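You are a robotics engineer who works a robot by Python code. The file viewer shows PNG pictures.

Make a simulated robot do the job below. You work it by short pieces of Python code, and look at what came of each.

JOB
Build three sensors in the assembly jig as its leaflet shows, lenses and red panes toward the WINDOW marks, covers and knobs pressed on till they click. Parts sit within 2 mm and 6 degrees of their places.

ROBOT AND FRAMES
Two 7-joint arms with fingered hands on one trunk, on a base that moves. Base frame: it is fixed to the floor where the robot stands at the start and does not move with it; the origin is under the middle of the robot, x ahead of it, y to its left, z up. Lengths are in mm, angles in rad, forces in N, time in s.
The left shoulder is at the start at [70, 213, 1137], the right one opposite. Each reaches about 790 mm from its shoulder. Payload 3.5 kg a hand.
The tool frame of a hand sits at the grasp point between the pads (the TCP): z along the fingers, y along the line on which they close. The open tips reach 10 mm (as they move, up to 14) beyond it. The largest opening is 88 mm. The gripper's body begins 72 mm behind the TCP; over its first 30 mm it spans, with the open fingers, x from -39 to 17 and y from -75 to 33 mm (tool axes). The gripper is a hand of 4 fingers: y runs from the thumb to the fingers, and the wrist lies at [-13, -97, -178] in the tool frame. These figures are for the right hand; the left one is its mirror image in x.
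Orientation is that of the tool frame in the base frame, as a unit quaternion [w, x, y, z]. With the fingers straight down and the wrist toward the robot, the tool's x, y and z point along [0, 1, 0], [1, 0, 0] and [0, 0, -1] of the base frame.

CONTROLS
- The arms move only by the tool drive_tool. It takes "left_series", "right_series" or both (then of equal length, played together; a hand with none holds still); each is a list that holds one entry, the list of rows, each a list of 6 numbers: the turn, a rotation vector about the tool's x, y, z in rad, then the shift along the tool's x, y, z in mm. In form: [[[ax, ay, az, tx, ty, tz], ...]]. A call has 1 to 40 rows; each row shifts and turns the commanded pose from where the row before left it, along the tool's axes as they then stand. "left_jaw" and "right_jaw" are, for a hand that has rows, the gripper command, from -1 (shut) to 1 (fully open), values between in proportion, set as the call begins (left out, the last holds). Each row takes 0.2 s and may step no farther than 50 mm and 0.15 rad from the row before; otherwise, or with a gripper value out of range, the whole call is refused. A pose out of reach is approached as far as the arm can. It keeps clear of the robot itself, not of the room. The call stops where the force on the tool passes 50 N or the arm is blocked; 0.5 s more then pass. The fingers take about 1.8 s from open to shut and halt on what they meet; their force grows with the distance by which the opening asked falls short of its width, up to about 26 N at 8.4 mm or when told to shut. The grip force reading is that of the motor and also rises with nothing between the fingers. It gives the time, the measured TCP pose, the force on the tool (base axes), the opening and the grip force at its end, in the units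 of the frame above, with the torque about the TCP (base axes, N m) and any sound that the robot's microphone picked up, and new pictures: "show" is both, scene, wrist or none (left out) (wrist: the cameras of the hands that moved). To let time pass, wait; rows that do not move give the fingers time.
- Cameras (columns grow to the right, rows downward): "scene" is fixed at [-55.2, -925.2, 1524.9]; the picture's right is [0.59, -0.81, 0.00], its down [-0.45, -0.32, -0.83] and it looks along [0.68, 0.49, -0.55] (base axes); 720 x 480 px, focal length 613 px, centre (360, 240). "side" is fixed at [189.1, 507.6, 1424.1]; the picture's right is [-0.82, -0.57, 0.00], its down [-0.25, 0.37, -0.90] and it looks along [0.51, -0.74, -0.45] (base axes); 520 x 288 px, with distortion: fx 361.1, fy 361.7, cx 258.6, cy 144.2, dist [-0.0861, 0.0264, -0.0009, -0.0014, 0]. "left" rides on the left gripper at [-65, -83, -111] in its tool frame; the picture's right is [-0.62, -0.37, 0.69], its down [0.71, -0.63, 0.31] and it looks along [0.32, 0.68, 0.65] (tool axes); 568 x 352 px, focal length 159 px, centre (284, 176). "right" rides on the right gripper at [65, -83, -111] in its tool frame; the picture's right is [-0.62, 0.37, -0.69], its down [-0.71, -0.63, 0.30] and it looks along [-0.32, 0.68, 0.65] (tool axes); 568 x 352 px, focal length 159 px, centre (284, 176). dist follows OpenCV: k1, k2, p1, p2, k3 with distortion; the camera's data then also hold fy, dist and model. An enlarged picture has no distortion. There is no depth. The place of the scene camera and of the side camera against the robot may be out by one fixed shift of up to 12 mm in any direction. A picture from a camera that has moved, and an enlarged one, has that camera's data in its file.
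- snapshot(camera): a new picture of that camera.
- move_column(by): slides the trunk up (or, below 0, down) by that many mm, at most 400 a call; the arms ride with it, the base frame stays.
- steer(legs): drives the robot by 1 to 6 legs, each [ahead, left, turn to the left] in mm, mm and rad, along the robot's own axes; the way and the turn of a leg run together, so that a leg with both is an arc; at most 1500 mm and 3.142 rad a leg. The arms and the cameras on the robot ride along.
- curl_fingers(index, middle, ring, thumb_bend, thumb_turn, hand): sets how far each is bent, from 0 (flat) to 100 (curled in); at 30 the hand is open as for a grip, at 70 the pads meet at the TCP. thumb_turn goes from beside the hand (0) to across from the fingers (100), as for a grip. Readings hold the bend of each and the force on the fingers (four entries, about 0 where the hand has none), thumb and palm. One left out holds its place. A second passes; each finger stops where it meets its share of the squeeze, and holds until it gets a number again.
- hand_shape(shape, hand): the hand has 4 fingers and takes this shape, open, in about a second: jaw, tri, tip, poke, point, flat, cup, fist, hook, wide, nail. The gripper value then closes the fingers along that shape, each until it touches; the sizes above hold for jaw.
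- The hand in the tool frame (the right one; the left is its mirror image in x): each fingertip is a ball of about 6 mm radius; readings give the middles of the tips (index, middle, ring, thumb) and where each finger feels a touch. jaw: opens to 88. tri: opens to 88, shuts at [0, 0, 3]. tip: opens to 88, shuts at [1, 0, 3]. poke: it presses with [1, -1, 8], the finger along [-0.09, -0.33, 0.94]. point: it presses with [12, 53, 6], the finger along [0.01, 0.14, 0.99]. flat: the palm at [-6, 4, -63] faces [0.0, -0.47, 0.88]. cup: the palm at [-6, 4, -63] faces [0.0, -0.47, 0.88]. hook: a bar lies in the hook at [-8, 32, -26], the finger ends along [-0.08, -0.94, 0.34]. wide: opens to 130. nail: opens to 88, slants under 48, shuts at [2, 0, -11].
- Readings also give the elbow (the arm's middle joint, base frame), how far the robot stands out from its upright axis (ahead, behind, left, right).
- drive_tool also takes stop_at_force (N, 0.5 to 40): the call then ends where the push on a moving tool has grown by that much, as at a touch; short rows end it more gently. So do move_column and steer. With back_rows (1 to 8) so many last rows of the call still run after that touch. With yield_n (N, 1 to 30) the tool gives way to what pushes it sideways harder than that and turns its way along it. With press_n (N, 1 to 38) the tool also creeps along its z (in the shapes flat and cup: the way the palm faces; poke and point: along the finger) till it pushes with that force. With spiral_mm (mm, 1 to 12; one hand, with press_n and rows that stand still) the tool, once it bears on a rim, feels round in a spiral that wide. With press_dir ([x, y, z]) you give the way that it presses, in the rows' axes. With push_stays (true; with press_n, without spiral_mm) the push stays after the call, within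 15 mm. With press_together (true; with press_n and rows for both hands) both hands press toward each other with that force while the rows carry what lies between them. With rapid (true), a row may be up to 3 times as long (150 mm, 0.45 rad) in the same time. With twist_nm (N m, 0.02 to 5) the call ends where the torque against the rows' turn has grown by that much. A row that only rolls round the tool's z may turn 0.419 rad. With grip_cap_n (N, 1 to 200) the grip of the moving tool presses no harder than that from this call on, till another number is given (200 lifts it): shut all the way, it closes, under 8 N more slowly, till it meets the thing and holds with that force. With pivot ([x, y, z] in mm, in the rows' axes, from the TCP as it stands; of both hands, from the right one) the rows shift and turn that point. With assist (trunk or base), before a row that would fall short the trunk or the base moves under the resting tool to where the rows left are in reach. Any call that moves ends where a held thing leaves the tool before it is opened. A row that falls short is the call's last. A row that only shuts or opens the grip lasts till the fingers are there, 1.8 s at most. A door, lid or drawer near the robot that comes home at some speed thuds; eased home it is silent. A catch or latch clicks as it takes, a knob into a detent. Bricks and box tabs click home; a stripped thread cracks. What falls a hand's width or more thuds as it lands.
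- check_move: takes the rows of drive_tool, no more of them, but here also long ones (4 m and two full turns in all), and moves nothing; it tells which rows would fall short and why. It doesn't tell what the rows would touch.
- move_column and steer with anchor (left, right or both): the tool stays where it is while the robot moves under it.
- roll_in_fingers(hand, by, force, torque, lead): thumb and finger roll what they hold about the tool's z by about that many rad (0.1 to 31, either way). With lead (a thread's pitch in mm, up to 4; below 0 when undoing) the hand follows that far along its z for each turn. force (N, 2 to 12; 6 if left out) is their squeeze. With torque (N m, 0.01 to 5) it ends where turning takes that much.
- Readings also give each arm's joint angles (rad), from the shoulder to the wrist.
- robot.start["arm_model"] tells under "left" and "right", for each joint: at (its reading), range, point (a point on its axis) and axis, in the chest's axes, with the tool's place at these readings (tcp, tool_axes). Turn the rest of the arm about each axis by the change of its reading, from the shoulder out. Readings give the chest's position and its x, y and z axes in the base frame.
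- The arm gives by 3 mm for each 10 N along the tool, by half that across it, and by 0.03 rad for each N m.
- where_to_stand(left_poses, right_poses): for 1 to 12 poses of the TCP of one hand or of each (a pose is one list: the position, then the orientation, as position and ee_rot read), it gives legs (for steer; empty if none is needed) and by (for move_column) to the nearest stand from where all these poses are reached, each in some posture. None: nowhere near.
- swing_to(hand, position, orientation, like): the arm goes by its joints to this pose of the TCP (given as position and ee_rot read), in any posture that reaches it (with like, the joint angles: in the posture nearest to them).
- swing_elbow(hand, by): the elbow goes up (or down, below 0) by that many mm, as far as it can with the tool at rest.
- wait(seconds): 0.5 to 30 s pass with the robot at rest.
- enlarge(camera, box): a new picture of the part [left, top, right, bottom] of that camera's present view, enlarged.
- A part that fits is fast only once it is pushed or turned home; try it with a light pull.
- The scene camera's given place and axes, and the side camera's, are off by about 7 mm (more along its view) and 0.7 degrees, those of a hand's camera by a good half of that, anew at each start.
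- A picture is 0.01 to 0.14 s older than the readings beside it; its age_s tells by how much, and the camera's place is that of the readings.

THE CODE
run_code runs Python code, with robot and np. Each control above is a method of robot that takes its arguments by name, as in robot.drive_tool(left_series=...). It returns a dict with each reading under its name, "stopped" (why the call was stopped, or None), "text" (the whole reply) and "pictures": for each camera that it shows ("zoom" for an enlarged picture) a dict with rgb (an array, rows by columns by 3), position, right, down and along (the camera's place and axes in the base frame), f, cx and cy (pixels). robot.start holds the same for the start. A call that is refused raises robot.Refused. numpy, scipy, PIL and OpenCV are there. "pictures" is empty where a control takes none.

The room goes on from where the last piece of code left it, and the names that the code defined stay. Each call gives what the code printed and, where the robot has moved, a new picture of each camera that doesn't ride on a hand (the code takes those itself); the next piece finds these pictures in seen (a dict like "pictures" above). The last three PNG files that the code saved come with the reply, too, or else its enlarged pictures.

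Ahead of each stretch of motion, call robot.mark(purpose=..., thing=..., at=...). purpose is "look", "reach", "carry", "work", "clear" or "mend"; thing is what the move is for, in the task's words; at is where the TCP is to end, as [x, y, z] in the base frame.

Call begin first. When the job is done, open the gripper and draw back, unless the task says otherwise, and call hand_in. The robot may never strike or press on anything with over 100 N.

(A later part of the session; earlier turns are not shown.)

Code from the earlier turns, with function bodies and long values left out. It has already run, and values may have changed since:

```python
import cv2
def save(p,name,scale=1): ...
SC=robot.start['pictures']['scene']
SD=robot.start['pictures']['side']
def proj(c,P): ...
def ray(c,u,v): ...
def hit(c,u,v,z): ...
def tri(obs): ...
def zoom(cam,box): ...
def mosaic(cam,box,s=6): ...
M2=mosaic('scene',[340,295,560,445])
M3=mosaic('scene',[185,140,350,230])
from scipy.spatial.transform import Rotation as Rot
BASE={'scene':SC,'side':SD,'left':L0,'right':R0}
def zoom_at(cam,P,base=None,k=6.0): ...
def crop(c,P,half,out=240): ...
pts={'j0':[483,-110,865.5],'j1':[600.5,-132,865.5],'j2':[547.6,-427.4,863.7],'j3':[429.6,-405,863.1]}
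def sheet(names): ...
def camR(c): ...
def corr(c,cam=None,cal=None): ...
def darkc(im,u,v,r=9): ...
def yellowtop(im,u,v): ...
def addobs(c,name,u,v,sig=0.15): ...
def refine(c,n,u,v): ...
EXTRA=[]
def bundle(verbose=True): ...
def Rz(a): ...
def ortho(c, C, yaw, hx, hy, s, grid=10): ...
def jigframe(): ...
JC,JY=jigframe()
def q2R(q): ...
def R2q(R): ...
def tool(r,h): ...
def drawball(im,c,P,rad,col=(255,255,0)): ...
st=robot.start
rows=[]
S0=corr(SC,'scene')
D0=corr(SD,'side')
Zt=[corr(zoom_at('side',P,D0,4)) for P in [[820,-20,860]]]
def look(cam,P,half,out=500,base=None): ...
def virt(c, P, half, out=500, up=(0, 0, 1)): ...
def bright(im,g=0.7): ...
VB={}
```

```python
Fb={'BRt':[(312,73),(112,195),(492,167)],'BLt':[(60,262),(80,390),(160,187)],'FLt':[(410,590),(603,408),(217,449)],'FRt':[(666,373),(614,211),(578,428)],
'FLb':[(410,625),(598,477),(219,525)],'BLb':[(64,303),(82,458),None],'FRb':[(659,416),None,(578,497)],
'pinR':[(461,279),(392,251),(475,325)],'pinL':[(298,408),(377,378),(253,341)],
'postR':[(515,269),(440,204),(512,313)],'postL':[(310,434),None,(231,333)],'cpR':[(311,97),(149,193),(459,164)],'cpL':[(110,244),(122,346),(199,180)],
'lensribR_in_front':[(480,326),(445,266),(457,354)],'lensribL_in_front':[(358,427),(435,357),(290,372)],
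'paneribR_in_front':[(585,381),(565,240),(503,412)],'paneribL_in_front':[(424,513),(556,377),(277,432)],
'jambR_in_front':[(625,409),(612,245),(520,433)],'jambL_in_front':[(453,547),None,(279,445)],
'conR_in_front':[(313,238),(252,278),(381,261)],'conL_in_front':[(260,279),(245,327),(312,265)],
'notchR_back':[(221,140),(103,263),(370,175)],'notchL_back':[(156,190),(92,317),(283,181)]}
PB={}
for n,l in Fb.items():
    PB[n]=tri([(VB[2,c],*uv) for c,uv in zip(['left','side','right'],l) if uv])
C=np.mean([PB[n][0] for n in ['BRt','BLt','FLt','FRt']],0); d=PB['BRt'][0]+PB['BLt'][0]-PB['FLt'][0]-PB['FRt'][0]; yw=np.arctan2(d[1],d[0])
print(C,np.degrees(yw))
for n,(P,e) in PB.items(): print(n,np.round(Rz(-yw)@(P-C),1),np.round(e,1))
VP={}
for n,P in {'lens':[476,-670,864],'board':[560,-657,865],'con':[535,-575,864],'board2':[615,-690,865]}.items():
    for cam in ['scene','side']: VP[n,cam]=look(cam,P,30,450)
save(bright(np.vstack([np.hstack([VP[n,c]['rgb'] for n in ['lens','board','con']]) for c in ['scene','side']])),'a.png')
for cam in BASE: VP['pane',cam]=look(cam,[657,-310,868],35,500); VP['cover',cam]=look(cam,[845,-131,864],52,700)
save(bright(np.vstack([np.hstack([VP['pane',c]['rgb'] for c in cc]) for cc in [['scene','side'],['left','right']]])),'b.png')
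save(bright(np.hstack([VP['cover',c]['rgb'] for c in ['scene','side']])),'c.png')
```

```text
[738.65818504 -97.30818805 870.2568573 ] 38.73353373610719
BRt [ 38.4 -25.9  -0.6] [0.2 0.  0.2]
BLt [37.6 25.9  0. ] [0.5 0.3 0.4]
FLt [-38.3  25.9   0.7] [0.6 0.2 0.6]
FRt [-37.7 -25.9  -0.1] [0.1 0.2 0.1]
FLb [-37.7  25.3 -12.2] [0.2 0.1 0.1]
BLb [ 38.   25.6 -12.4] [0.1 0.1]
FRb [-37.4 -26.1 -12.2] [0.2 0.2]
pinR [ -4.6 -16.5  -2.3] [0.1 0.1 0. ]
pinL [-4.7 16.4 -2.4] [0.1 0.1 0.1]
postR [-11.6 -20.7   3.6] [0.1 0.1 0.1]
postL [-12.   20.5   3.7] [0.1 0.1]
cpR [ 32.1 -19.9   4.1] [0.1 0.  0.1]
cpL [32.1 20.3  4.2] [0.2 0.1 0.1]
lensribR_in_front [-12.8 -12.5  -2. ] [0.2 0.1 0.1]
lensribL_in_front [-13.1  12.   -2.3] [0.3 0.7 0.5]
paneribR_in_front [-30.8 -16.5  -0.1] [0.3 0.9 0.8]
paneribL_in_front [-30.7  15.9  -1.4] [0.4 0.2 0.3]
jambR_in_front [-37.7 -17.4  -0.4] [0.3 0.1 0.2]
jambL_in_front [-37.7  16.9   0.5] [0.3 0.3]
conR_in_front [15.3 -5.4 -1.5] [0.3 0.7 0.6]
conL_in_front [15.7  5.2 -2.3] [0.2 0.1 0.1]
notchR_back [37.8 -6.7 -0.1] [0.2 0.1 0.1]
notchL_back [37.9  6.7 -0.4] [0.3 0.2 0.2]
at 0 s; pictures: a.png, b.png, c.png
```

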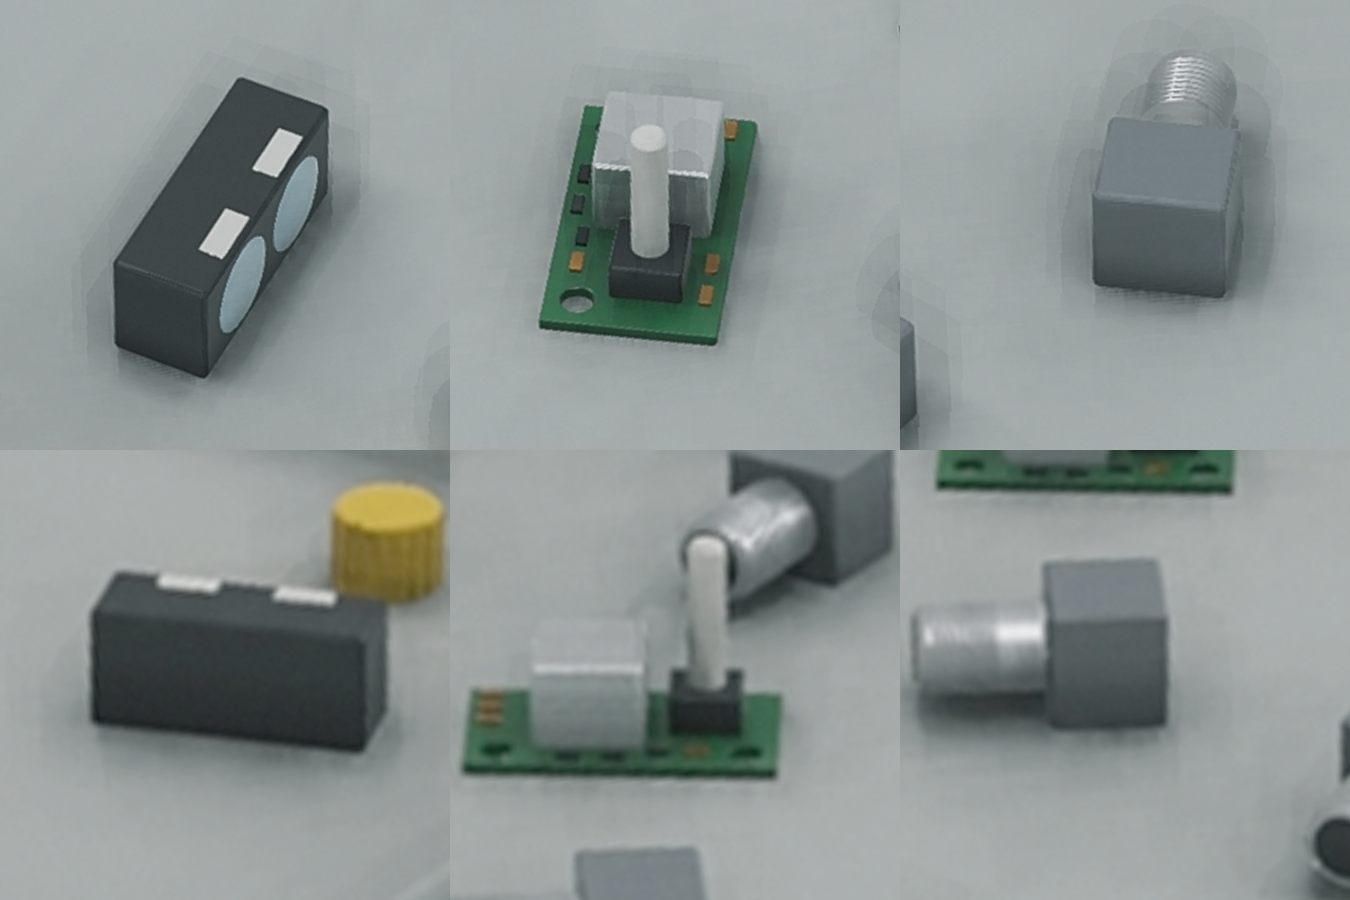

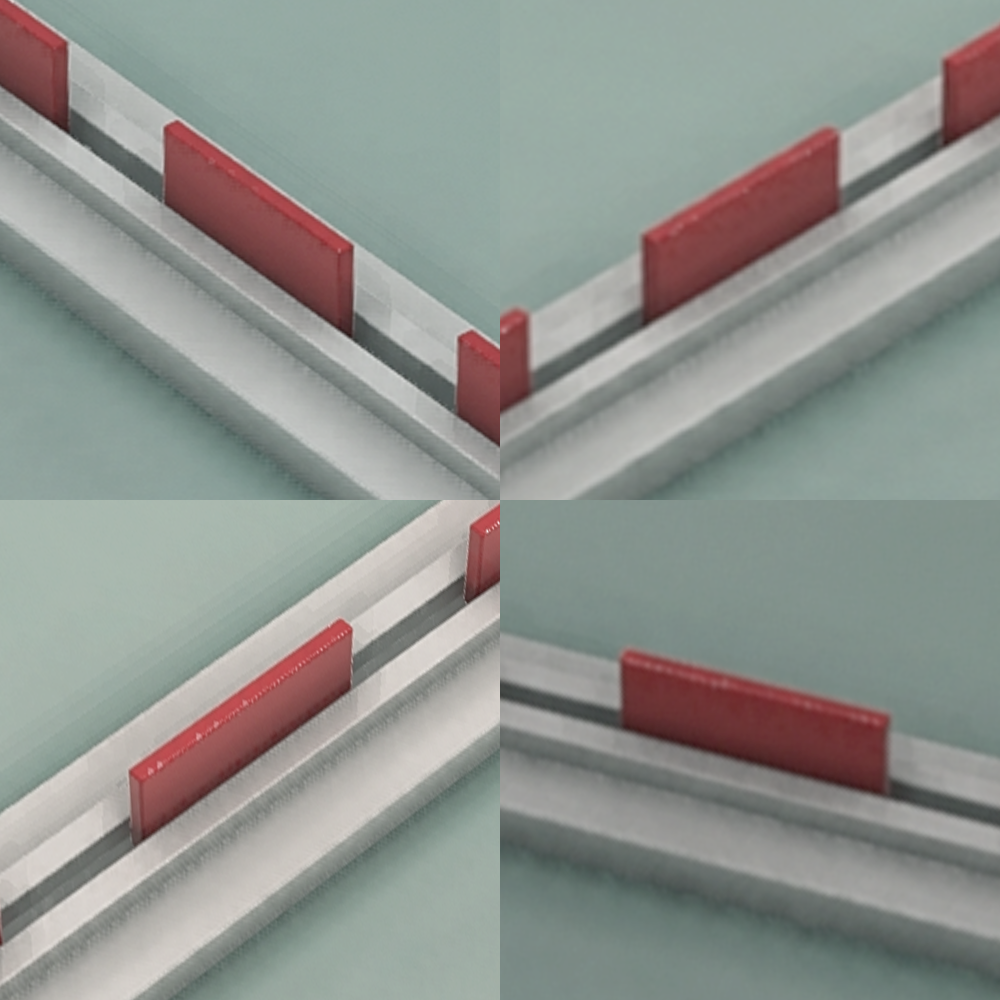

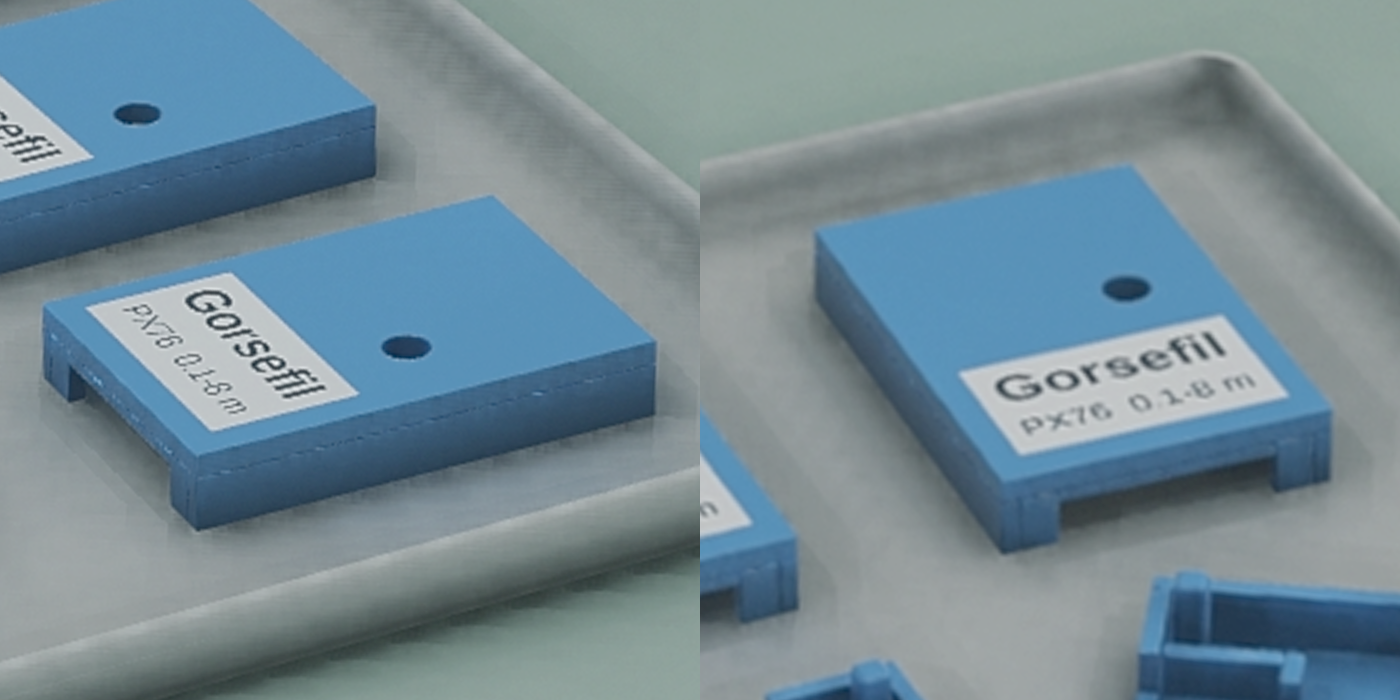

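```python
src=r'''
import numpy as np, cv2
from scipy.spatial.transform import Rotation as Rot
from scipy.optimize import least_squares
from scipy.ndimage import map_coordinates
def B(x0,x1,y0,y1,z0,z1,e=True): return ('box',np.array([min(x0,x1),min(y0,y1),z0],float),np.array([max(x0,x1),max(y0,y1),z1],float),e)
def Cy(c,ax,r,h,e=True): return ('cyl',np.array(c,float),ax,r,h,e)   # from c along axis index by h
def Rc(x0,x1,y0,y1,z): return ('poly',np.array([[x0,y0,z],[x1,y0,z],[x1,y1,z],[x0,y1,z]],float))
def Ci(c,ax,r,n=20):
    t=np.linspace(0,2*np.pi,n,endpoint=False); P=np.tile(np.array(c,float),(n,1)); P[:,(ax+1)%3]+=r*np.cos(t); P[:,(ax+2)%3]+=r*np.sin(t); return ('circ',P)
def edges(model,o):
    E=[]
    for p in model:
        if p[0]=='box' and p[3]:
            lo,hi=p[1],p[2]
            for a in range(3):
                b,c=(a+1)%3,(a+2)%3
                for i in (lo,hi):
                    for j in (lo,hi):
                        s=lo.copy(); s[b]=i[b]; s[c]=j[c]; t=s.copy(); t[a]=hi[a]; E.append((s,t))
        elif p[0] in('poly','circ'):
            E+=[(p[1][i],p[1][(i+1)%len(p[1])]) for i in range(len(p[1]))]
        elif p[0]=='line': E.append((np.array(p[1],float),np.array(p[2],float)))
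        elif p[0]=='cyl' and p[5]:
            _,c,ax,r,h,_=p; a=np.eye(3)[ax]
            for cc in (c,c+a*h):
                P=Ci(cc,ax,r)[1]; E+=[(P[i],P[(i+1)%len(P)]) for i in range(len(P))]
            n=np.cross(a,o-c); n/=np.linalg.norm(n)
            for s in (1,-1): E.append((c+s*r*n,c+s*r*n+a*h))
    return E
def blocked(model,o,P,eps=0.12):
    D=P-o; L=np.linalg.norm(D,axis=1); D=D/L[:,None]; D=np.where(np.abs(D)<1e-9,1e-9,D); bad=np.zeros(len(P),bool)
    for p in model:
        if p[0]=='box':
            t0=(p[1]+eps-o)/D; t1=(p[2]-eps-o)/D; a=np.minimum(t0,t1).max(1); b=np.maximum(t0,t1).min(1); bad|=(a<b)&(a<L)&(b>0)
        elif p[0]=='cyl':
            _,c,ax,r,h,_=p; i=[(ax+1)%3,(ax+2)%3]; oo=(o-c)[i]; dd=D[:,i]; A=(dd**2).sum(1); Bq=dd@oo; Cq=oo@oo-(r-0.2)**2; disc=Bq**2-A*Cq; s=np.sqrt(np.maximum(disc,0))
            t0=(c[ax]+eps-o[ax])/D[:,ax]; t1=(c[ax]+h-eps-o[ax])/D[:,ax]
            a=np.maximum((-Bq-s)/A,np.minimum(t0,t1)); b=np.minimum((-Bq+s)/A,np.maximum(t0,t1)); bad|=(disc>0)&(a<b)&(a<L)&(b>0)
        elif p[0]=='caps':
            _,a,b,r=p
            for t in np.linspace(0,1,max(2,int(np.linalg.norm(b-a)/3)+1)):
                q=a+(b-a)*t-o; s=D@q; bad|=((q@q-s*s)<r*r)&(s<L+2)
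    return bad
def inside(model,P,d):
    m=np.zeros(len(P),bool)
    for p in model:
        if p[0]=='box': m|=np.all((P>p[1]-1e-6)&(P<p[2]+1e-6),1)
    return m
def samples(model,o,step=1.0):
    E=edges(model,o); idx=[];T=[]
    for k,(s,t) in enumerate(E):
        n=max(1,int(np.linalg.norm(t-s)/step)); tt=(np.arange(n)+.5)/n
        if n>4: tt=tt[1:-1]
        idx+=[k]*len(tt); T+=list(tt)
    return np.array(idx),np.array(T)
def evalpts(model,o,idx,T):
    E=np.array(edges(model,o)); S=E[idx,0]; D=E[idx,1]-S
    return S+D*T[:,None],D/np.linalg.norm(D,axis=1)[:,None]
def real_edge(model,P,D):
    # drop seams between flush boxes
    ax=np.abs(D).argmax(1); al=np.abs(D).max(1)>0.9999; I=np.eye(3); b=I[(ax+1)%3]; c=I[(ax+2)%3]
    q=[inside(model,P+0.05*(s*b+t*c),0) for s,t in((1,1),(1,-1),(-1,-1),(-1,1))]; n=np.sum(q,0)
    onbox=np.zeros(len(P),bool)
    for p in model:
        if p[0]=='box' and p[3]:
            onbox|=(((np.abs(P-p[1])<1e-6)|(np.abs(P-p[2])<1e-6)).sum(1)>=2)&np.all((P>p[1]-1e-6)&(P<p[2]+1e-6),1)
    return ~(onbox&al&((n==2)|(n==4)))
'''
open('/workdir/geo.py','w').write(src); exec(src)
def pose(x,y,z,yaw): return (np.array([x,y,z],float),Rz(yaw))
def visible(model,T,c,occ,step=1.0):
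    p,R=T; o=R.T@(c['position']-p); idx,tt=samples(model,o,step); P,D=evalpts(model,o,idx,tt)
    ok=real_edge(model,P,D)&~blocked(model,o,P); W=P@R.T+p
    for m,(p2,R2) in occ: ok&=~blocked(m,R2.T@(c['position']-p2),(W-p2)@R2)
    return idx[ok],tt[ok],W[ok],D[ok]@R.T
def overlay(c,items,occ=[],g=0.7,step=0.8):
    im=bright(c['rgb'],g).copy(); cols=[(255,255,0),(255,0,255),(0,255,0),(255,128,0),(0,255,255)]
    for k,(m,T) in enumerate(items):
        _,_,W,_=visible(m,T,c,list(occ)+[it for j,it in enumerate(items) if j!=k],step)
        for u,v in proj(c,W): cv2.circle(im,(int(u*16),int(v*16)),12,cols[k%5],-1,cv2.LINE_AA,4)
    return im
def measure(c,W,D,win):
    if 'fl' not in c: c['fl']=cv2.GaussianBlur(np.sqrt(c['rgb'].astype(np.float32))*16,(0,0),1.0)
    uv=proj(c,W); t=proj(c,W+D*0.5)-uv; t/=np.linalg.norm(t,axis=1)[:,None]+1e-9; n=np.stack([-t[:,1],t[:,0]],1)
    mm=((W-c['position'])@c['along'])/c['f']; s=np.linspace(-1,1,41)*1.25
    H,Wd=c['rgb'].shape[:2]; prof=0
    for a in (-0.4,0,0.4):
        Q=uv[:,None]+n[:,None]*(s[None,:,None]*win/mm[:,None,None])+t[:,None]*(a/mm[:,None,None])
        prof=prof+np.stack([map_coordinates(c['fl'][...,k],[Q[...,1],Q[...,0]],order=1,mode='nearest') for k in range(3)],-1)/3
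    g=np.linalg.norm(np.gradient(prof,axis=1),axis=2)/((s[1]-s[0])*win)
    pk=(g[:,1:-1]>=g[:,:-2])&(g[:,1:-1]>=g[:,2:]); sc=np.where(pk,g[:,1:-1],0)*np.exp(-0.5*(s[1:-1]/0.7)**2)
    j=sc.argmax(1)+1; i=np.arange(len(j)); den=g[i,j-1]-2*g[i,j]+g[i,j+1]; off=np.clip(0.5*(g[i,j-1]-g[i,j+1])/np.where(np.abs(den)<1e-9,-1e-9,den),-1,1)
    d=(s[j]+off*(s[1]-s[0]))*win; w=np.clip((g[i,j]-8)/40,0,1)*(sc.max(1)>0)
    inb=(uv[:,0]>6)&(uv[:,0]<Wd-6)&(uv[:,1]>6)&(uv[:,1]<H-6)
    if 'valid' in c: inb&=c['valid'][np.clip(uv[:,1].astype(int),0,H-1),np.clip(uv[:,0].astype(int),0,Wd-1)]
    return uv+n*(d/mm)[:,None],n,mm,w*inb
def fit(fn,x0,cams,sig,occ=[],wins=(2,1.2,0.7,0.5,0.4),step=1.0,info=None):
    # fn(x)->(model,pose)
    x=np.array(x0,float); x0=x.copy(); sig=np.array(sig,float)
    for win in wins:
        m,T=fn(x); data=[]
        for c in cams:
            idx,tt,W,D=visible(m,T,c,occ,step)
            if len(W)==0: continue
            q,n,mm,w=measure(c,W,D,win); k=w>0
            if k.sum(): data.append((c,idx[k],tt[k],q[k],n[k],mm[k],np.sqrt(w[k])*c.get('w',1)))
        def res(x,raw=False):
            m,(p,R)=fn(x); out=[]
            for c,idx,tt,q,n,mm,w in data:
                P,_=evalpts(m,R.T@(c['position']-p),idx,tt); e=((proj(c,P@R.T+p)-q)*n).sum(1)*mm
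                out.append(e if raw else w*np.sign(e)*np.sqrt(np.log1p((e/(0.3*win))**2))*0.3*win/0.3)
            return out if raw else np.concatenate(out+[(x-x0)/sig])
        s=least_squares(res,x,x_scale=sig,max_nfev=8); x=s.x
    e=res(x,True); inf=[(d[0]['cam'],len(a),round(float(np.median(np.abs(a))),2)) for d,a in zip(data,e)]
    if info is not None: info['e']=inf; info['sd']=np.sqrt(np.diag(np.linalg.inv(s.jac.T@s.jac)))
    return x,inf
def t2(n,a,b): P,e=tri([(VP[n,'scene'],a[0],a[1]),(VP[n,'side'],b[0],b[1])]); return np.round(P,1),round(e[0],1)
print('lens',t2('lens',(240,78),(92,158)),t2('lens',(116,263),(367,189)),t2('lens',(328,106),(117,122)),t2('lens',(206,290),(386,153)),t2('lens',(116,345),(364,299)))
print('board',t2('board',(90,322),(327,318)),t2('board',(268,340),(331,245)),t2('board',(307,122),(23,240)),t2('board',(198,137),(257,91)),t2('board',(127,300),(297,302)),t2('board',(158,92),(83,216)),t2('board',(145,165),(194,217)),t2('board',(274,101),(87,170)))
print('con',t2('con',(194,193),(268,168)),t2('con',(327,199),(258,109)),t2('con',(211,117),(146,170)),t2('con',(341,124),(146,113)),t2('con',(194,285),(267,274)))
for a in [[(166,127),(143,238),(131,270),(122,157)],[(340,251),(339,133),(343,130),(389,220)]]:
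    print('pane',tri([(VP['pane',c],*uv) for c,uv in zip(['scene','side','left','right'],a)]))
```

```text
lens (array([ 492.6, -664.3,  874.4]), np.float64(0.2)) (array([ 455.3, -664.2,  874.4]), np.float64(0.1)) (array([ 492.8, -677.1,  874.2]), np.float64(0.1)) (array([ 456. , -676.8,  874.1]), np.float64(0.5)) (array([ 455.4, -664. ,  858.1]), np.float64(0.1))
board (array([ 541.9, -645.5,  859. ]), np.float64(0.3)) (array([ 548.6, -668.3,  858.5]), np.float64(0.1)) (array([ 588.5, -656.6,  858.9]), np.float64(0.1)) (array([ 554.8, -655.6,  885.7]), np.float64(0.4)) (array([ 547.1, -648.5,  859.3]), np.float64(0.1)) (array([ 574.3, -640.9,  871.2]), np.float64(0.2)) (array([ 560.4, -645.2,  871.3]), np.float64(0.1)) (array([ 579. , -655.8,  870.9]), np.float64(0.0))
con (array([ 528.8, -573.8,  874.2]), np.float64(0.2)) (array([ 535.7, -589.9,  874.7]), np.float64(0.6)) (array([ 543.5, -567.9,  873.9]), np.float64(0.3)) (array([ 549.5, -584.1,  874.6]), np.float64(0.5)) (array([ 528.7, -574.1,  857.9]), np.float64(0.2))
pane (array([ 662.3868125 , -290.69301882,  878.08053629]), [np.float64(0.9028783926119103), np.float64(0.4343907521468552), np.float64(0.9541260910718025), np.float64(0.4741167690217728)])
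pane (array([ 654.31181123, -329.25474886,  878.12258334]), [np.float64(0.4055290437578854), np.float64(0.530526171417259), np.float64(0.7359118497513201), np.float64(0.7823452528322806)])
at 0 s; pictures: none, as the robot has not moved
```

```python
def view(cam,P,half,out=None,base=None):
    # sharp virtual view aimed at P, tiled from 6x enlargements
    if base is None: base=BASE[cam] if cam in('scene','side') else robot.snapshot(camera=cam)['pictures'][cam]
    b=corr(base,cam); P=np.array(P,float); H,W=b['rgb'].shape[:2]
    a=P-b['position']; D=np.linalg.norm(a); a=a/D; r=np.cross(a,[0,0,1.]); r/=np.linalg.norm(r); d=np.cross(a,r)
    if out is None: out=int(np.clip(2*half*b['f']*6/D*1.6,300,900))
    f=out/2*D/half; Rv=np.array([r,d,a]).T; V,U=np.mgrid[:out,:out]
    X=np.stack([(U-out/2)/f,(V-out/2)/f,np.ones_like(U)],-1)@Rv.T*D+b['position']
    uv=proj(b,X); acc=np.zeros((out,out,3)); ws=np.zeros((out,out))
    todo=(uv[...,0]>1)&(uv[...,0]<W-1)&(uv[...,1]>1)&(uv[...,1]<H-1); tw,th=W/6,H/6
    if todo.any():
        lo=uv[todo].min(0);hi=uv[todo].max(0); nx=max(1,int(np.ceil((hi[0]-lo[0]-tw*.95)/(tw*.85)))+1); ny=max(1,int(np.ceil((hi[1]-lo[1]-th*.95)/(th*.85)))+1)
        xs=[(lo[0]+hi[0])/2] if nx==1 else np.linspace(lo[0]+tw*.47,hi[0]-tw*.47,nx); ys=[(lo[1]+hi[1])/2] if ny==1 else np.linspace(lo[1]+th*.47,hi[1]-th*.47,ny)
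        for x in xs:
            for y in ys:
                x=min(max(x,tw/2),W-tw/2);y=min(max(y,th/2),H-th/2)
                if not (todo&(np.abs(uv[...,0]-x)<tw*.45)&(np.abs(uv[...,1]-y)<th*.45)).any(): continue
                z=corr(zoom(cam,[x-tw/2,y-th/2,x+tw/2,y+th/2]),cam); m=proj(z,X).astype(np.float32); h,w=z['rgb'].shape[:2]
                wt=np.clip(np.minimum(np.minimum(m[...,0],w-1-m[...,0]),np.minimum(m[...,1],h-1-m[...,1]))/30,0,1)
                acc+=wt[...,None]*cv2.remap(z['rgb'],m[...,0],m[...,1],cv2.INTER_CUBIC,borderMode=cv2.BORDER_REPLICATE); ws+=wt
    valid=cv2.erode((ws>0).astype(np.uint8),np.ones((15,15),np.uint8))>0
    return dict(rgb=np.clip(acc/np.maximum(ws,1e-6)[...,None],0,255).astype(np.uint8),valid=valid,position=b['position'],right=r,down=d,along=a,f=f,cx=out/2,cy=out/2,cam=cam,b=b)
ZT=858.0
def lensM(lx=13,ly=37,h=16,my=8,mw=4,mx0=-6,mx1=-2.5,lr=6,lyc=8):
    return [B(-lx/2,lx/2,-ly/2,ly/2,0,h),Rc(mx0,mx1,my-mw,my+mw,h+.05),Rc(mx0,mx1,-my-mw,-my+mw,h+.05),Ci([-lx/2-.2,lyc,h/2],0,lr),Ci([-lx/2-.2,-lyc,h/2],0,lr)]
def boardM(lx=24,ly=42,t=1.6,cx0=-7,cx1=8,cy0=-2,cy1=12.5,ch=13,sx=0,sy=-11,pw=4.5,ph=6.5,sr=2.5,sh=28,hx=-7.5,hy=16.5,hr=2.2):
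    return [B(-lx/2,lx/2,-ly/2,ly/2,0,t),B(cx0,cx1,cy0,cy1,t,ch),B(sx-pw,sx+pw,sy-pw,sy+pw,t,ph),Cy([sx,sy,ph],2,sr,sh-ph),Ci([hx,hy,t+.02],2,hr,12),Ci([hx,-hy,t+.02],2,hr,12)]
def conM(lx=16,ly=17,h=16,r=6,L=17,zc=8):
    return [B(-lx/2,lx/2,-ly/2,ly/2,0,h),Cy([lx/2,0,zc],0,r,L)]
def knobM(r=7.5,h=11): return [Cy([0,0,0],2,r,h)]
def paneM(t=3,ly=40,h=17): return [B(-t/2,t/2,-ly/2,ly/2,0,h)]
rad=np.radians; deg=np.degrees
def o2(n): return [VP[n,'scene'],VP[n,'side']]
x,i=fit(lambda x:(lensM(*x[4:]),pose(*x[:4])),[474.1,-670.6,858,rad(90),13,37,16,8,4,-6,-2.5,6,8],o2('lens'),[2,2,2,.1]+[1]*9,wins=(1.2,.8,.6,.5)); print('lens',np.round(x,2),i); xl=x
x,i=fit(lambda x:(boardM(*x[4:]),pose(*x[:4])),[565.2,-651.1,857.7,rad(-74),24,42,1.6,-8,7.5,-2,12.5,13.3,1,-11,4.5,6.5,2.5,28,-7.5,16.5,2.2],o2('board'),[2,2,2,.1]+[1]*17,wins=(1.5,1,.8,.6,.5)); print('board',np.round(x,2),i); xb=x
x,i=fit(lambda x:(conM(*x[4:]),pose(*x[:4])),[539.4,-578.9,858,rad(22),16,17,16,6,17,8],o2('con'),[2,2,2,.1]+[1]*6,wins=(1.2,.8,.6,.5)); print('con',np.round(x,2),i); xc=x
save(np.vstack([np.hstack([overlay(VP[n,c],[(M(*x[4:]),pose(*x[:4]))]) for n,M,x in [('lens',lensM,xl),('board',boardM,xb),('con',conM,xc)]]) for c in ['scene','side']]),'a.png')
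```

```text
lens [ 474.08 -670.57  857.78    1.57   13.42   37.09   16.65    8.      4.1
   -5.94   -2.26    6.89    8.05] [('scene', 296, 0.08), ('side', 207, 0.07)]
board [ 565.33 -650.9   857.74   -1.29   23.83   41.69    1.25   -7.43    8.49
   -2.98   12.01   12.94    1.58  -11.05    4.8     7.07    2.52   27.11
   -7.23   16.62    2.11] [('scene', 387, 0.06), ('side', 396, 0.08)]
con [ 5.3933e+02 -5.7901e+02  8.5775e+02  3.8000e-01  1.5990e+01  1.7780e+01
  1.6280e+01  5.9900e+00  1.6990e+01  8.3300e+00] [('scene', 151, 0.09), ('side', 170, 0.08)]
at 0 s; pictures: a.png
```

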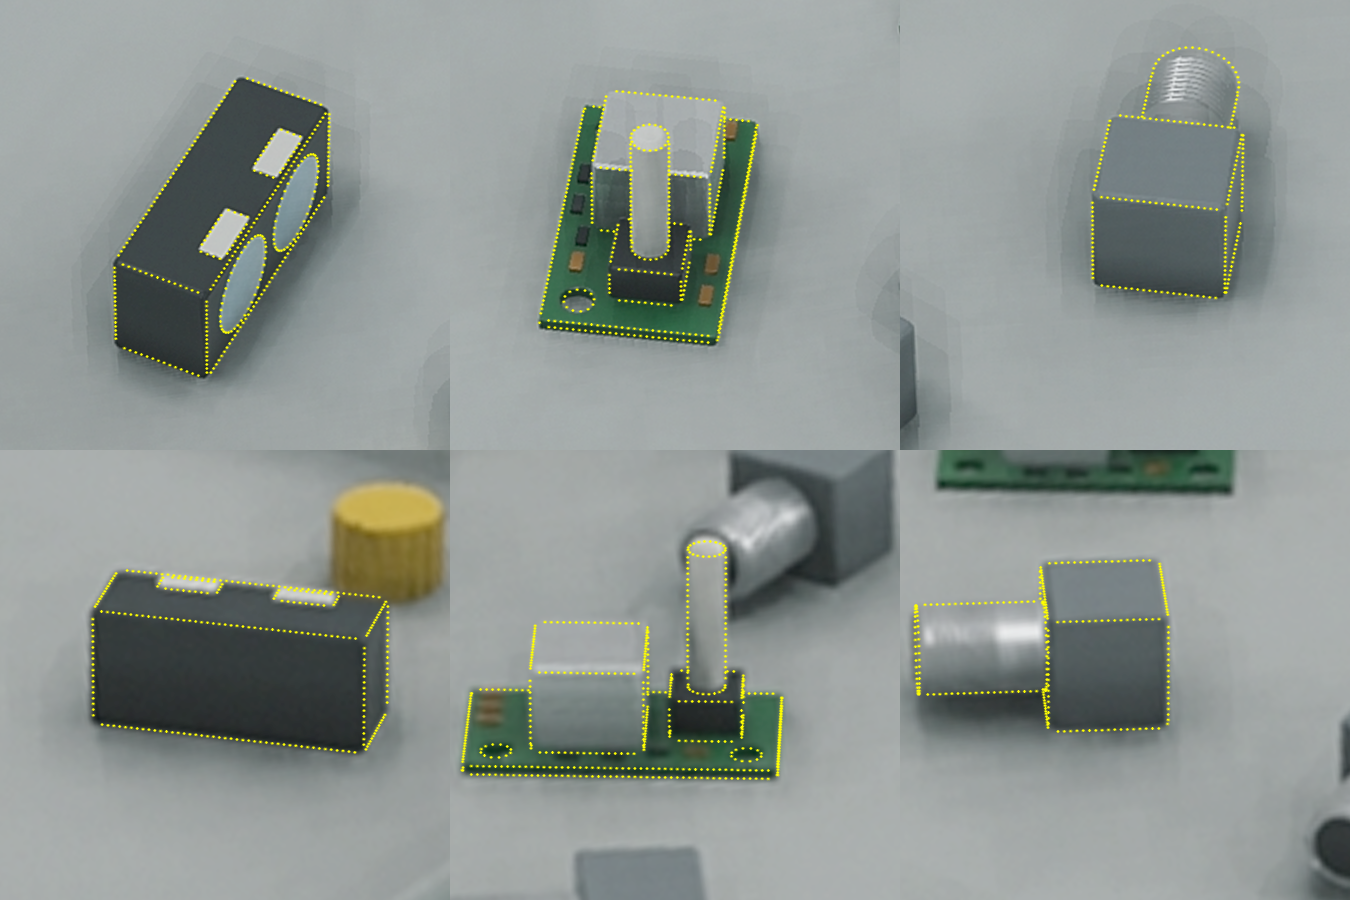

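```python
np.set_printoptions(suppress=True,precision=2,linewidth=160)
LENS=lensM(*xl[4:]); BOARD=boardM(*xb[4:]); CON=conM(*xc[4:])
bp=dict(lx=38,ly=26,h=12.5,fl=2.5,w=2.5,sill=4,jy=17,ny=6.8,nz=5,rh=10.3,prx0=-31,prx1=-28.8,pry=16.2,lrx0=-13,lrx1=-10.5,lry=12.3,sry=19.5,sry1=22,cx0=15.5,cx1=18,cyi=5.3,cy0=9.7,cy1=12.2,px=-4.7,py=16.5,pr=1.7,ph=9,cpx=32.1,cpy=20.1,cpw=2.3,cph=16.3,fpx=-11.8,fpy=20.6,fpw=1.5)
def baseM(d):
    g=type('o',(),d); M=[B(-g.lx,g.lx,-g.ly,g.ly,0,g.fl),B(-g.lx,-g.lx+g.w,-g.jy,g.jy,g.fl,g.sill),B(g.lx-g.w,g.lx,-g.ny,g.ny,g.fl,g.nz)]
    for s in (1,-1):
        M+=[B(-g.lx,g.lx,s*g.ly,s*(g.ly-g.w),g.fl,g.h),B(-g.lx,-g.lx+g.w,s*g.jy,s*(g.ly-g.w),g.fl,g.h),B(g.lx-g.w,g.lx,s*g.ny,s*(g.ly-g.w),g.fl,g.h),
            B(g.prx0,g.prx1,s*g.pry,s*g.sry1,g.fl,g.rh),B(g.lrx0,g.lrx1,s*g.lry,s*g.sry,g.fl,g.rh),B(g.prx1,g.lrx0,s*g.sry,s*g.sry1,g.fl,g.rh),
            B(g.cx0,g.cx1,s*g.cyi,s*g.cy1,g.fl,g.rh),B(g.cx1,g.lx-g.w,s*g.cy0,s*g.cy1,g.fl,g.rh),Cy([g.px,s*g.py,g.fl],2,g.pr,g.ph-g.fl),
            B(g.cpx-g.cpw,g.cpx+g.cpw,s*(g.cpy-g.cpw),s*(g.cpy+g.cpw),g.fl,g.cph),B(g.fpx-g.fpw,g.fpx+g.fpw,s*(g.fpy-g.fpw),s*(g.fpy+g.fpw),g.fl,g.cph)]
    return M
ks=list(bp)
x,i=fit(lambda x:(baseM(dict(zip(ks,x[4:]))),pose(*x[:4])),[738.66,-97.3,857.8,rad(38.73)]+list(bp.values()),[VB[2,c] for c in ['left','side','right']],[1,1,1,.05]+[.6]*len(ks),wins=(1,.7,.5,.5))
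bp1=dict(zip(ks,x[4:])); print(x[:4],i,{k:round(float(v),2) for k,v in bp1.items()}); xB=x
save(np.hstack([overlay(VB[2,c],[(baseM(bp1),pose(*x[:4]))]) for c in ['left','side']]),'a.png')
def coverM(lx=38,ly=26,h=12.5,jy=17,jz=8,hx=3.5,hy=-11,hr=3.6,l0=-33,l1=-9,lw=21,w=2.5):
    return [B(-lx+w,lx,-ly,ly,0,h),B(-lx,-lx+w,-ly,ly,jz,h),B(-lx,-lx+w,jy,ly,0,jz),B(-lx,-lx+w,-jy,-ly,0,jz),Ci([hx,hy,h+.02],2,hr,16),Rc(l0,l1,-lw,lw,h+.05)]
x,i=fit(lambda x:(coverM(*x[4:]),pose(*x[:4])),[842.8,-132.5,857.8,rad(-19.6),38,26,12.5,17,8,3.5,-11,3.6,-33,-9,21],[VP['cover',c] for c in BASE],[2,2,1,.05]+[1]*11,wins=(2,1.2,.7,.5)); print('cover',x,i); xC=x; COVER=coverM(*x[4:])
save(np.hstack([overlay(VP['cover',c],[(COVER,pose(*x[:4]))]) for c in ['scene','side']]),'b.png')
def nestM(ix=38.7,iy=26.7,w=5,h=5,gx=20,mx0=-55,mx1=-47.5,my=20):
    M=[Rc(mx0,mx1,-my,my,0.05)]
    for s in (1,-1):
        M.append(B(s*ix,s*(ix+w),-iy-w,iy+w,0,h))
        for t in (1,-1): M.append(B(s*gx,s*ix,t*iy,t*(iy+w),0,h))
    return M
VN={c:view(c,JC,65) for c in ['scene','side','right']}
x,i=fit(lambda x:(nestM(*x[4:]),pose(*x[:4])),[*JC[:2],868.5,JY,38.7,26.7,5,4.5,20,-55,-47.5,20],list(VN.values()),[2,2,1,.05]+[1]*8,wins=(2,1.2,.7,.5)); print('nest',x,deg(x[3]),i); xN=x; NEST=nestM(*x[4:])
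save(np.hstack([cv2.resize(overlay(VN[c],[(NEST,pose(*x[:4]))]),(500,500)) for c in VN]),'c.png')
```

```text
[739.05 -97.24 857.76   0.68] [('left', 1223, 0.09), ('side', 1118, 0.09), ('right', 1140, 0.09)] {'lx': 37.9, 'ly': 25.93, 'h': 12.3, 'fl': 3.68, 'w': 2.89, 'sill': 4.02, 'jy': 17.0, 'ny': 6.82, 'nz': 5.68, 'rh': 10.29, 'prx0': -31.23, 'prx1': -28.29, 'pry': 16.4, 'lrx0': -13.46, 'lrx1': -10.5, 'lry': 12.18, 'sry': 19.25, 'sry1': 20.78, 'cx0': 15.19, 'cx1': 18.1, 'cyi': 5.21, 'cy0': 9.4, 'cy1': 12.35, 'px': -5.03, 'py': 16.52, 'pr': 1.7, 'ph': 9.04, 'cpx': 31.91, 'cpy': 20.02, 'cpw': 2.34, 'cph': 15.97, 'fpx': -12.1, 'fpy': 20.83, 'fpw': 1.68}
cover [ 842.74 -132.48  857.71   -0.37   37.87   25.89   12.53   17.08    6.76    4.19  -10.99    3.51  -32.68   -8.27   21.1 ] [('scene', 567, 0.04), ('side', 572, 0.07), ('left', 573, 0.05), ('right', 567, 0.1)]
nest [ 510.96 -282.4   869.62   -0.19   38.68   26.67    4.64    4.39   20.26  -56.06  -48.17   19.87] -10.68156404014465 [('scene', 695, 0.05), ('side', 690, 0.05), ('right', 694, 0.06)]
at 0 s; pictures: a.png, b.png, c.png
```

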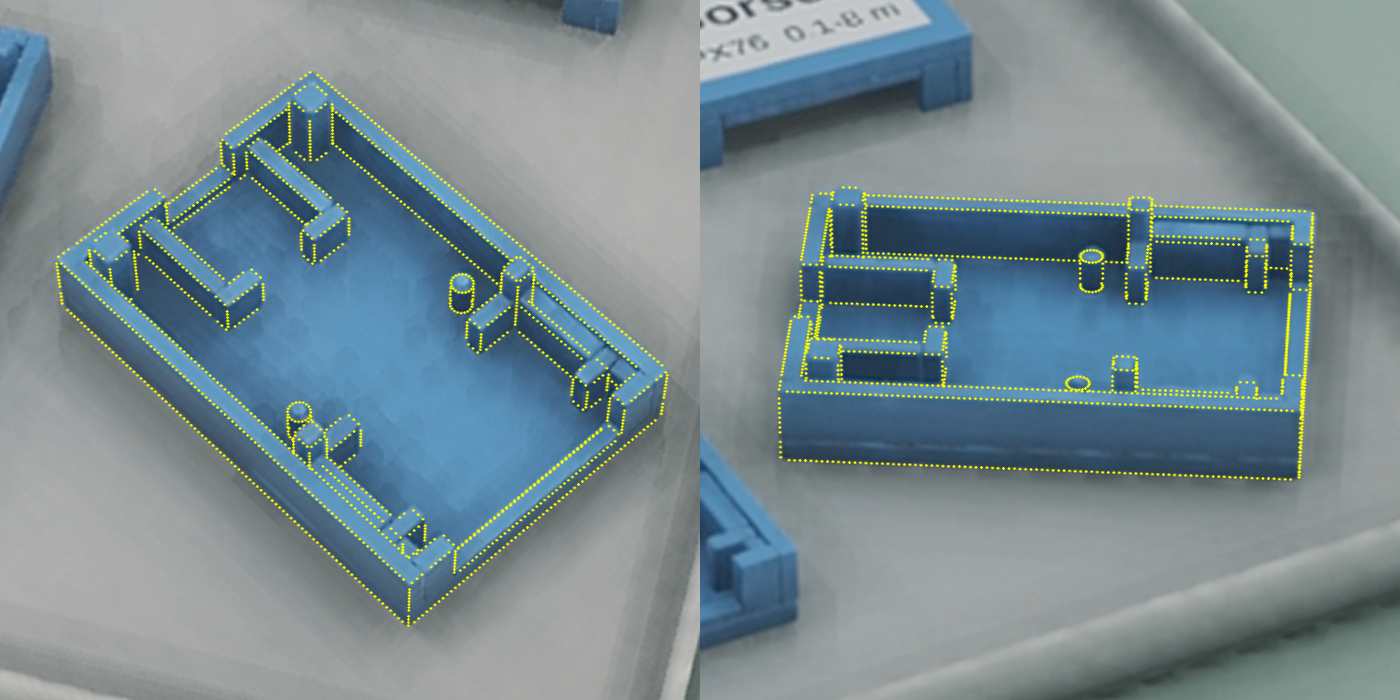

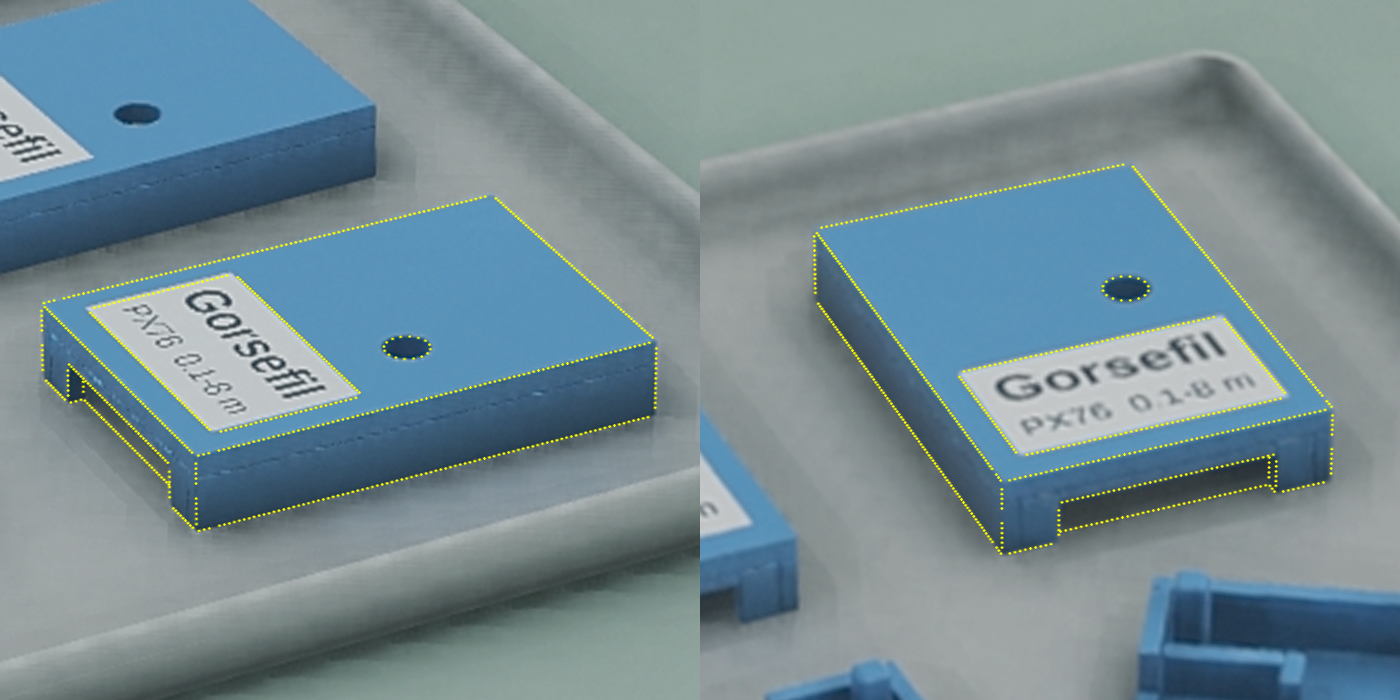

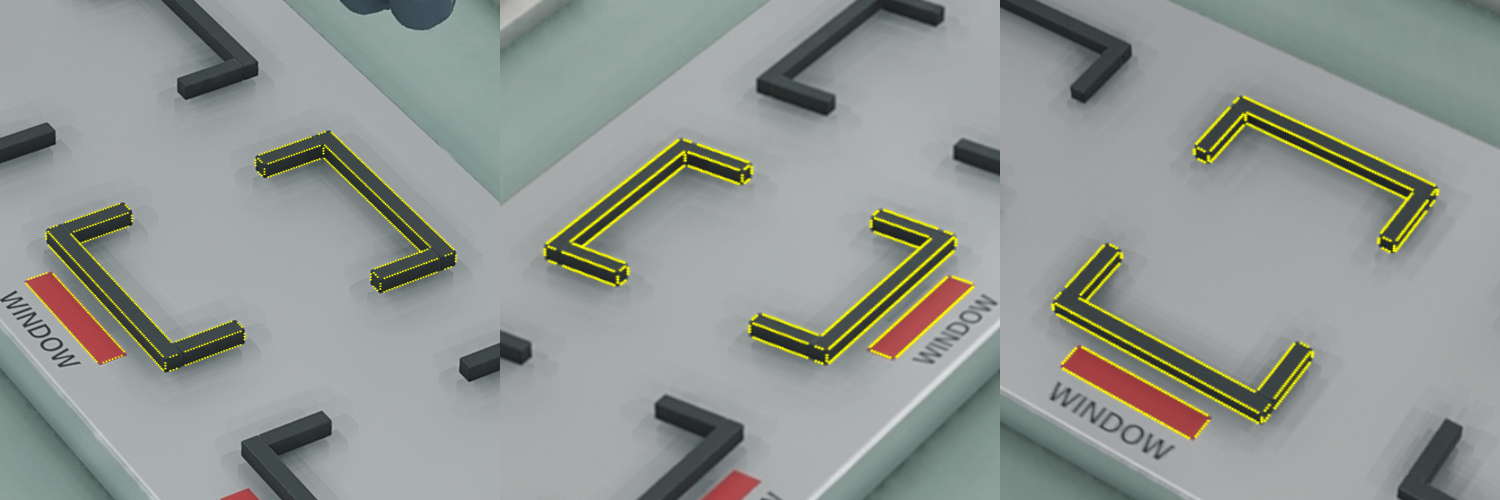

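```python
bp1.update(fl=3.1,sill=4.2,sry1=22.0); BASEM=baseM(bp1)
VK={c:view(c,pts['k2']-[0,0,5],16,400) for c in ['scene','side']}
x,i=fit(lambda x:(knobM(*x[3:]),pose(*x[:3],0)),[464.6,-717.4,857.8,7.5,10.8],[VK['scene']],[.3,.3,.1,1,1],wins=(1,.7,.5)); print('knob',x,i); KNOB=knobM(*x[3:]); xK=x
x,i=fit(lambda x:(paneM(*x[4:]),pose(*x[:4])),[659.6,-310.2,861.3,JY,3,40,16.8],[VP['pane',c] for c in BASE],[1,1,.01,.05,1,1,1],occ=[([B(-6,-2,-100,100,0,4.5),B(2,6,-100,100,0,4.5)],pose(659.6,-310.2,861.3,JY))],wins=(1,.7,.5)); print('pane',x,i); xP=x; PANE=paneM(*x[4:])
MOD={'base':BASEM,'cover':COVER,'lens':LENS,'board':BOARD,'con':CON,'knob':KNOB,'pane':PANE,'nest':NEST}
HALF={'base':55,'cover':55,'lens':28,'board':32,'con':30,'knob':16,'pane':28,'nest':65}
ZT=857.75; ZJ=869.62
jy=Rz(JY)[:,1]
init={'base0':[800,67,ZT,-20],'base1':[771.5,-13,ZT,-20],'base2':[739,-97.2,ZT,38.8],'cover0':[899.8,27.8,ZT,-20],'cover1':[871.1,-52.3,ZT,-20],'cover2':[842.7,-132.5,ZT,-21],
'lens0':[474.1,-670.6,ZT,90],'lens1':[669.5,-622,ZT,151],'lens2':[586,-774,ZT,196],'board0':[565.3,-650.9,ZT,-74],'board1':[625.5,-605,ZT,-90],'board2':[628,-697.5,ZT,181],
'con0':[539.3,-579,ZT,22],'con1':[489,-558,ZT,84],'con2':[559,-716,ZT,81],'knob0':[608,-546.5,ZT,0],'knob1':[630.2,-746.3,ZT,0],'knob2':[464.6,-717.4,ZT,0]}
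for k in range(3):
    init['pane%d'%k]=list(xP[:3]+jy*60*(1-k))+[deg(JY)]; init['nest%d'%k]=list(xN[:3]+jy*100*(1-k))+[deg(JY)]
OBJ={}; ims=[]
for n,v in init.items():
    k=n[:-1]; cams={'base':['side','left'],'cover':['side','left','scene'],'pane':['side','left','scene'],'nest':['side','right']}.get(k,['scene','side'])
    vs=[view(c,np.array(v[:3])+[0,0,8],HALF[k]) for c in cams]
    x,i=fit(lambda x:(MOD[k],pose(*x)),[*v[:3],rad(v[3])],vs,[5,5,.05 if k in('pane','knob') else .3,.2],wins=(4,3,2,1.2,.7,.5) if k not in('pane','knob') else (2,1.2,.7,.5))
    OBJ[n]=x; print(n,x[:3],round(deg(x[3]),1),i); ims.append(cv2.resize(overlay(vs[0],[(MOD[k],pose(*x))],step=1.5),(230,230),interpolation=cv2.INTER_AREA))
save(np.vstack([np.hstack(ims[i:i+6]) for i in range(0,24,6)]),'a.png')
```

```text
knob [ 464.74 -717.37  857.81    7.53   10.78] [('scene', 79, 0.07)]
pane [ 658.94 -310.07  861.3    -0.19    2.54   40.12   16.47] [('scene', 115, 0.07), ('side', 113, 0.11), ('left', 116, 0.05), ('right', 112, 0.08)]
base0 [797.96  65.4  855.08] -21.4 [('side', 795, 0.17), ('left', 1125, 0.14)]
base1 [768.4  -13.12 857.78] -19.4 [('side', 845, 0.09), ('left', 846, 0.12)]
base2 [739.07 -97.23 857.73] 39.1 [('side', 1102, 0.12), ('left', 1157, 0.09)]
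cover0 [899.22  27.85 857.83] -17.4 [('side', 573, 0.06), ('left', 565, 0.08), ('scene', 568, 0.08)]
cover1 [871.04 -52.28 857.76] -19.4 [('side', 571, 0.09), ('left', 567, 0.07), ('scene', 565, 0.05)]
cover2 [ 842.75 -132.46  857.73] -21.4 [('side', 571, 0.08), ('left', 573, 0.06), ('scene', 567, 0.05)]
lens0 [ 474.01 -670.57  857.76] 89.8 [('scene', 296, 0.06), ('side', 206, 0.06)]
lens1 [ 667.28 -620.77  857.79] 150.7 [('scene', 216, 0.17), ('side', 205, 0.11)]
lens2 [ 585.95 -774.33  857.44] 197.6 [('scene', 216, 0.16), ('side', 312, 0.08)]
board0 [ 565.27 -650.89  857.61] -73.9 [('scene', 387, 0.07), ('side', 390, 0.08)]
board1 [ 625.82 -603.82  856.43] -81.9 [('scene', 190, 0.17), ('side', 216, 0.17)]
board2 [ 629.94 -696.43  853.76] 180.6 [('scene', 203, 0.3), ('side', 330, 0.14)]
con0 [ 539.38 -578.97  857.7 ] 22.1 [('scene', 147, 0.08), ('side', 168, 0.09)]
con1 [ 488.37 -557.9   857.75] 83.7 [('scene', 162, 0.15), ('side', 163, 0.1)]
con2 [ 559.06 -715.    857.87] 75.5 [('scene', 160, 0.19), ('side', 158, 0.11)]
knob0 [ 608.29 -546.4   857.8 ] -2.6 [('scene', 79, 0.07), ('side', 78, 0.16)]
knob1 [ 630.4  -746.33  857.79] 0.7 [('scene', 79, 0.07), ('side', 78, 0.13)]
knob2 [ 464.85 -717.44  857.76] 5.6 [('scene', 78, 0.09), ('side', 77, 0.14)]
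pane0 [ 670.21 -250.63  861.32] -10.7 [('side', 139, 0.08), ('left', 134, 0.08), ('scene', 140, 0.1)]
nest0 [ 529.52 -184.17  869.61] -10.7 [('side', 692, 0.05), ('right', 693, 0.04)]
pane1 [ 658.84 -310.4   861.34] -10.4 [('side', 156, 0.1), ('left', 159, 0.06), ('scene', 161, 0.09)]
nest1 [ 510.95 -282.42  869.59] -10.7 [('side', 690, 0.06), ('right', 694, 0.06)]
pane2 [ 647.57 -369.91  861.29] -10.7 [('side', 136, 0.07), ('left', 150, 0.07), ('scene', 140, 0.05)]
nest2 [ 492.3  -380.64  869.61] -10.7 [('side', 690, 0.05), ('right', 703, 0.08)]
at 0 s; pictures: a.png
```

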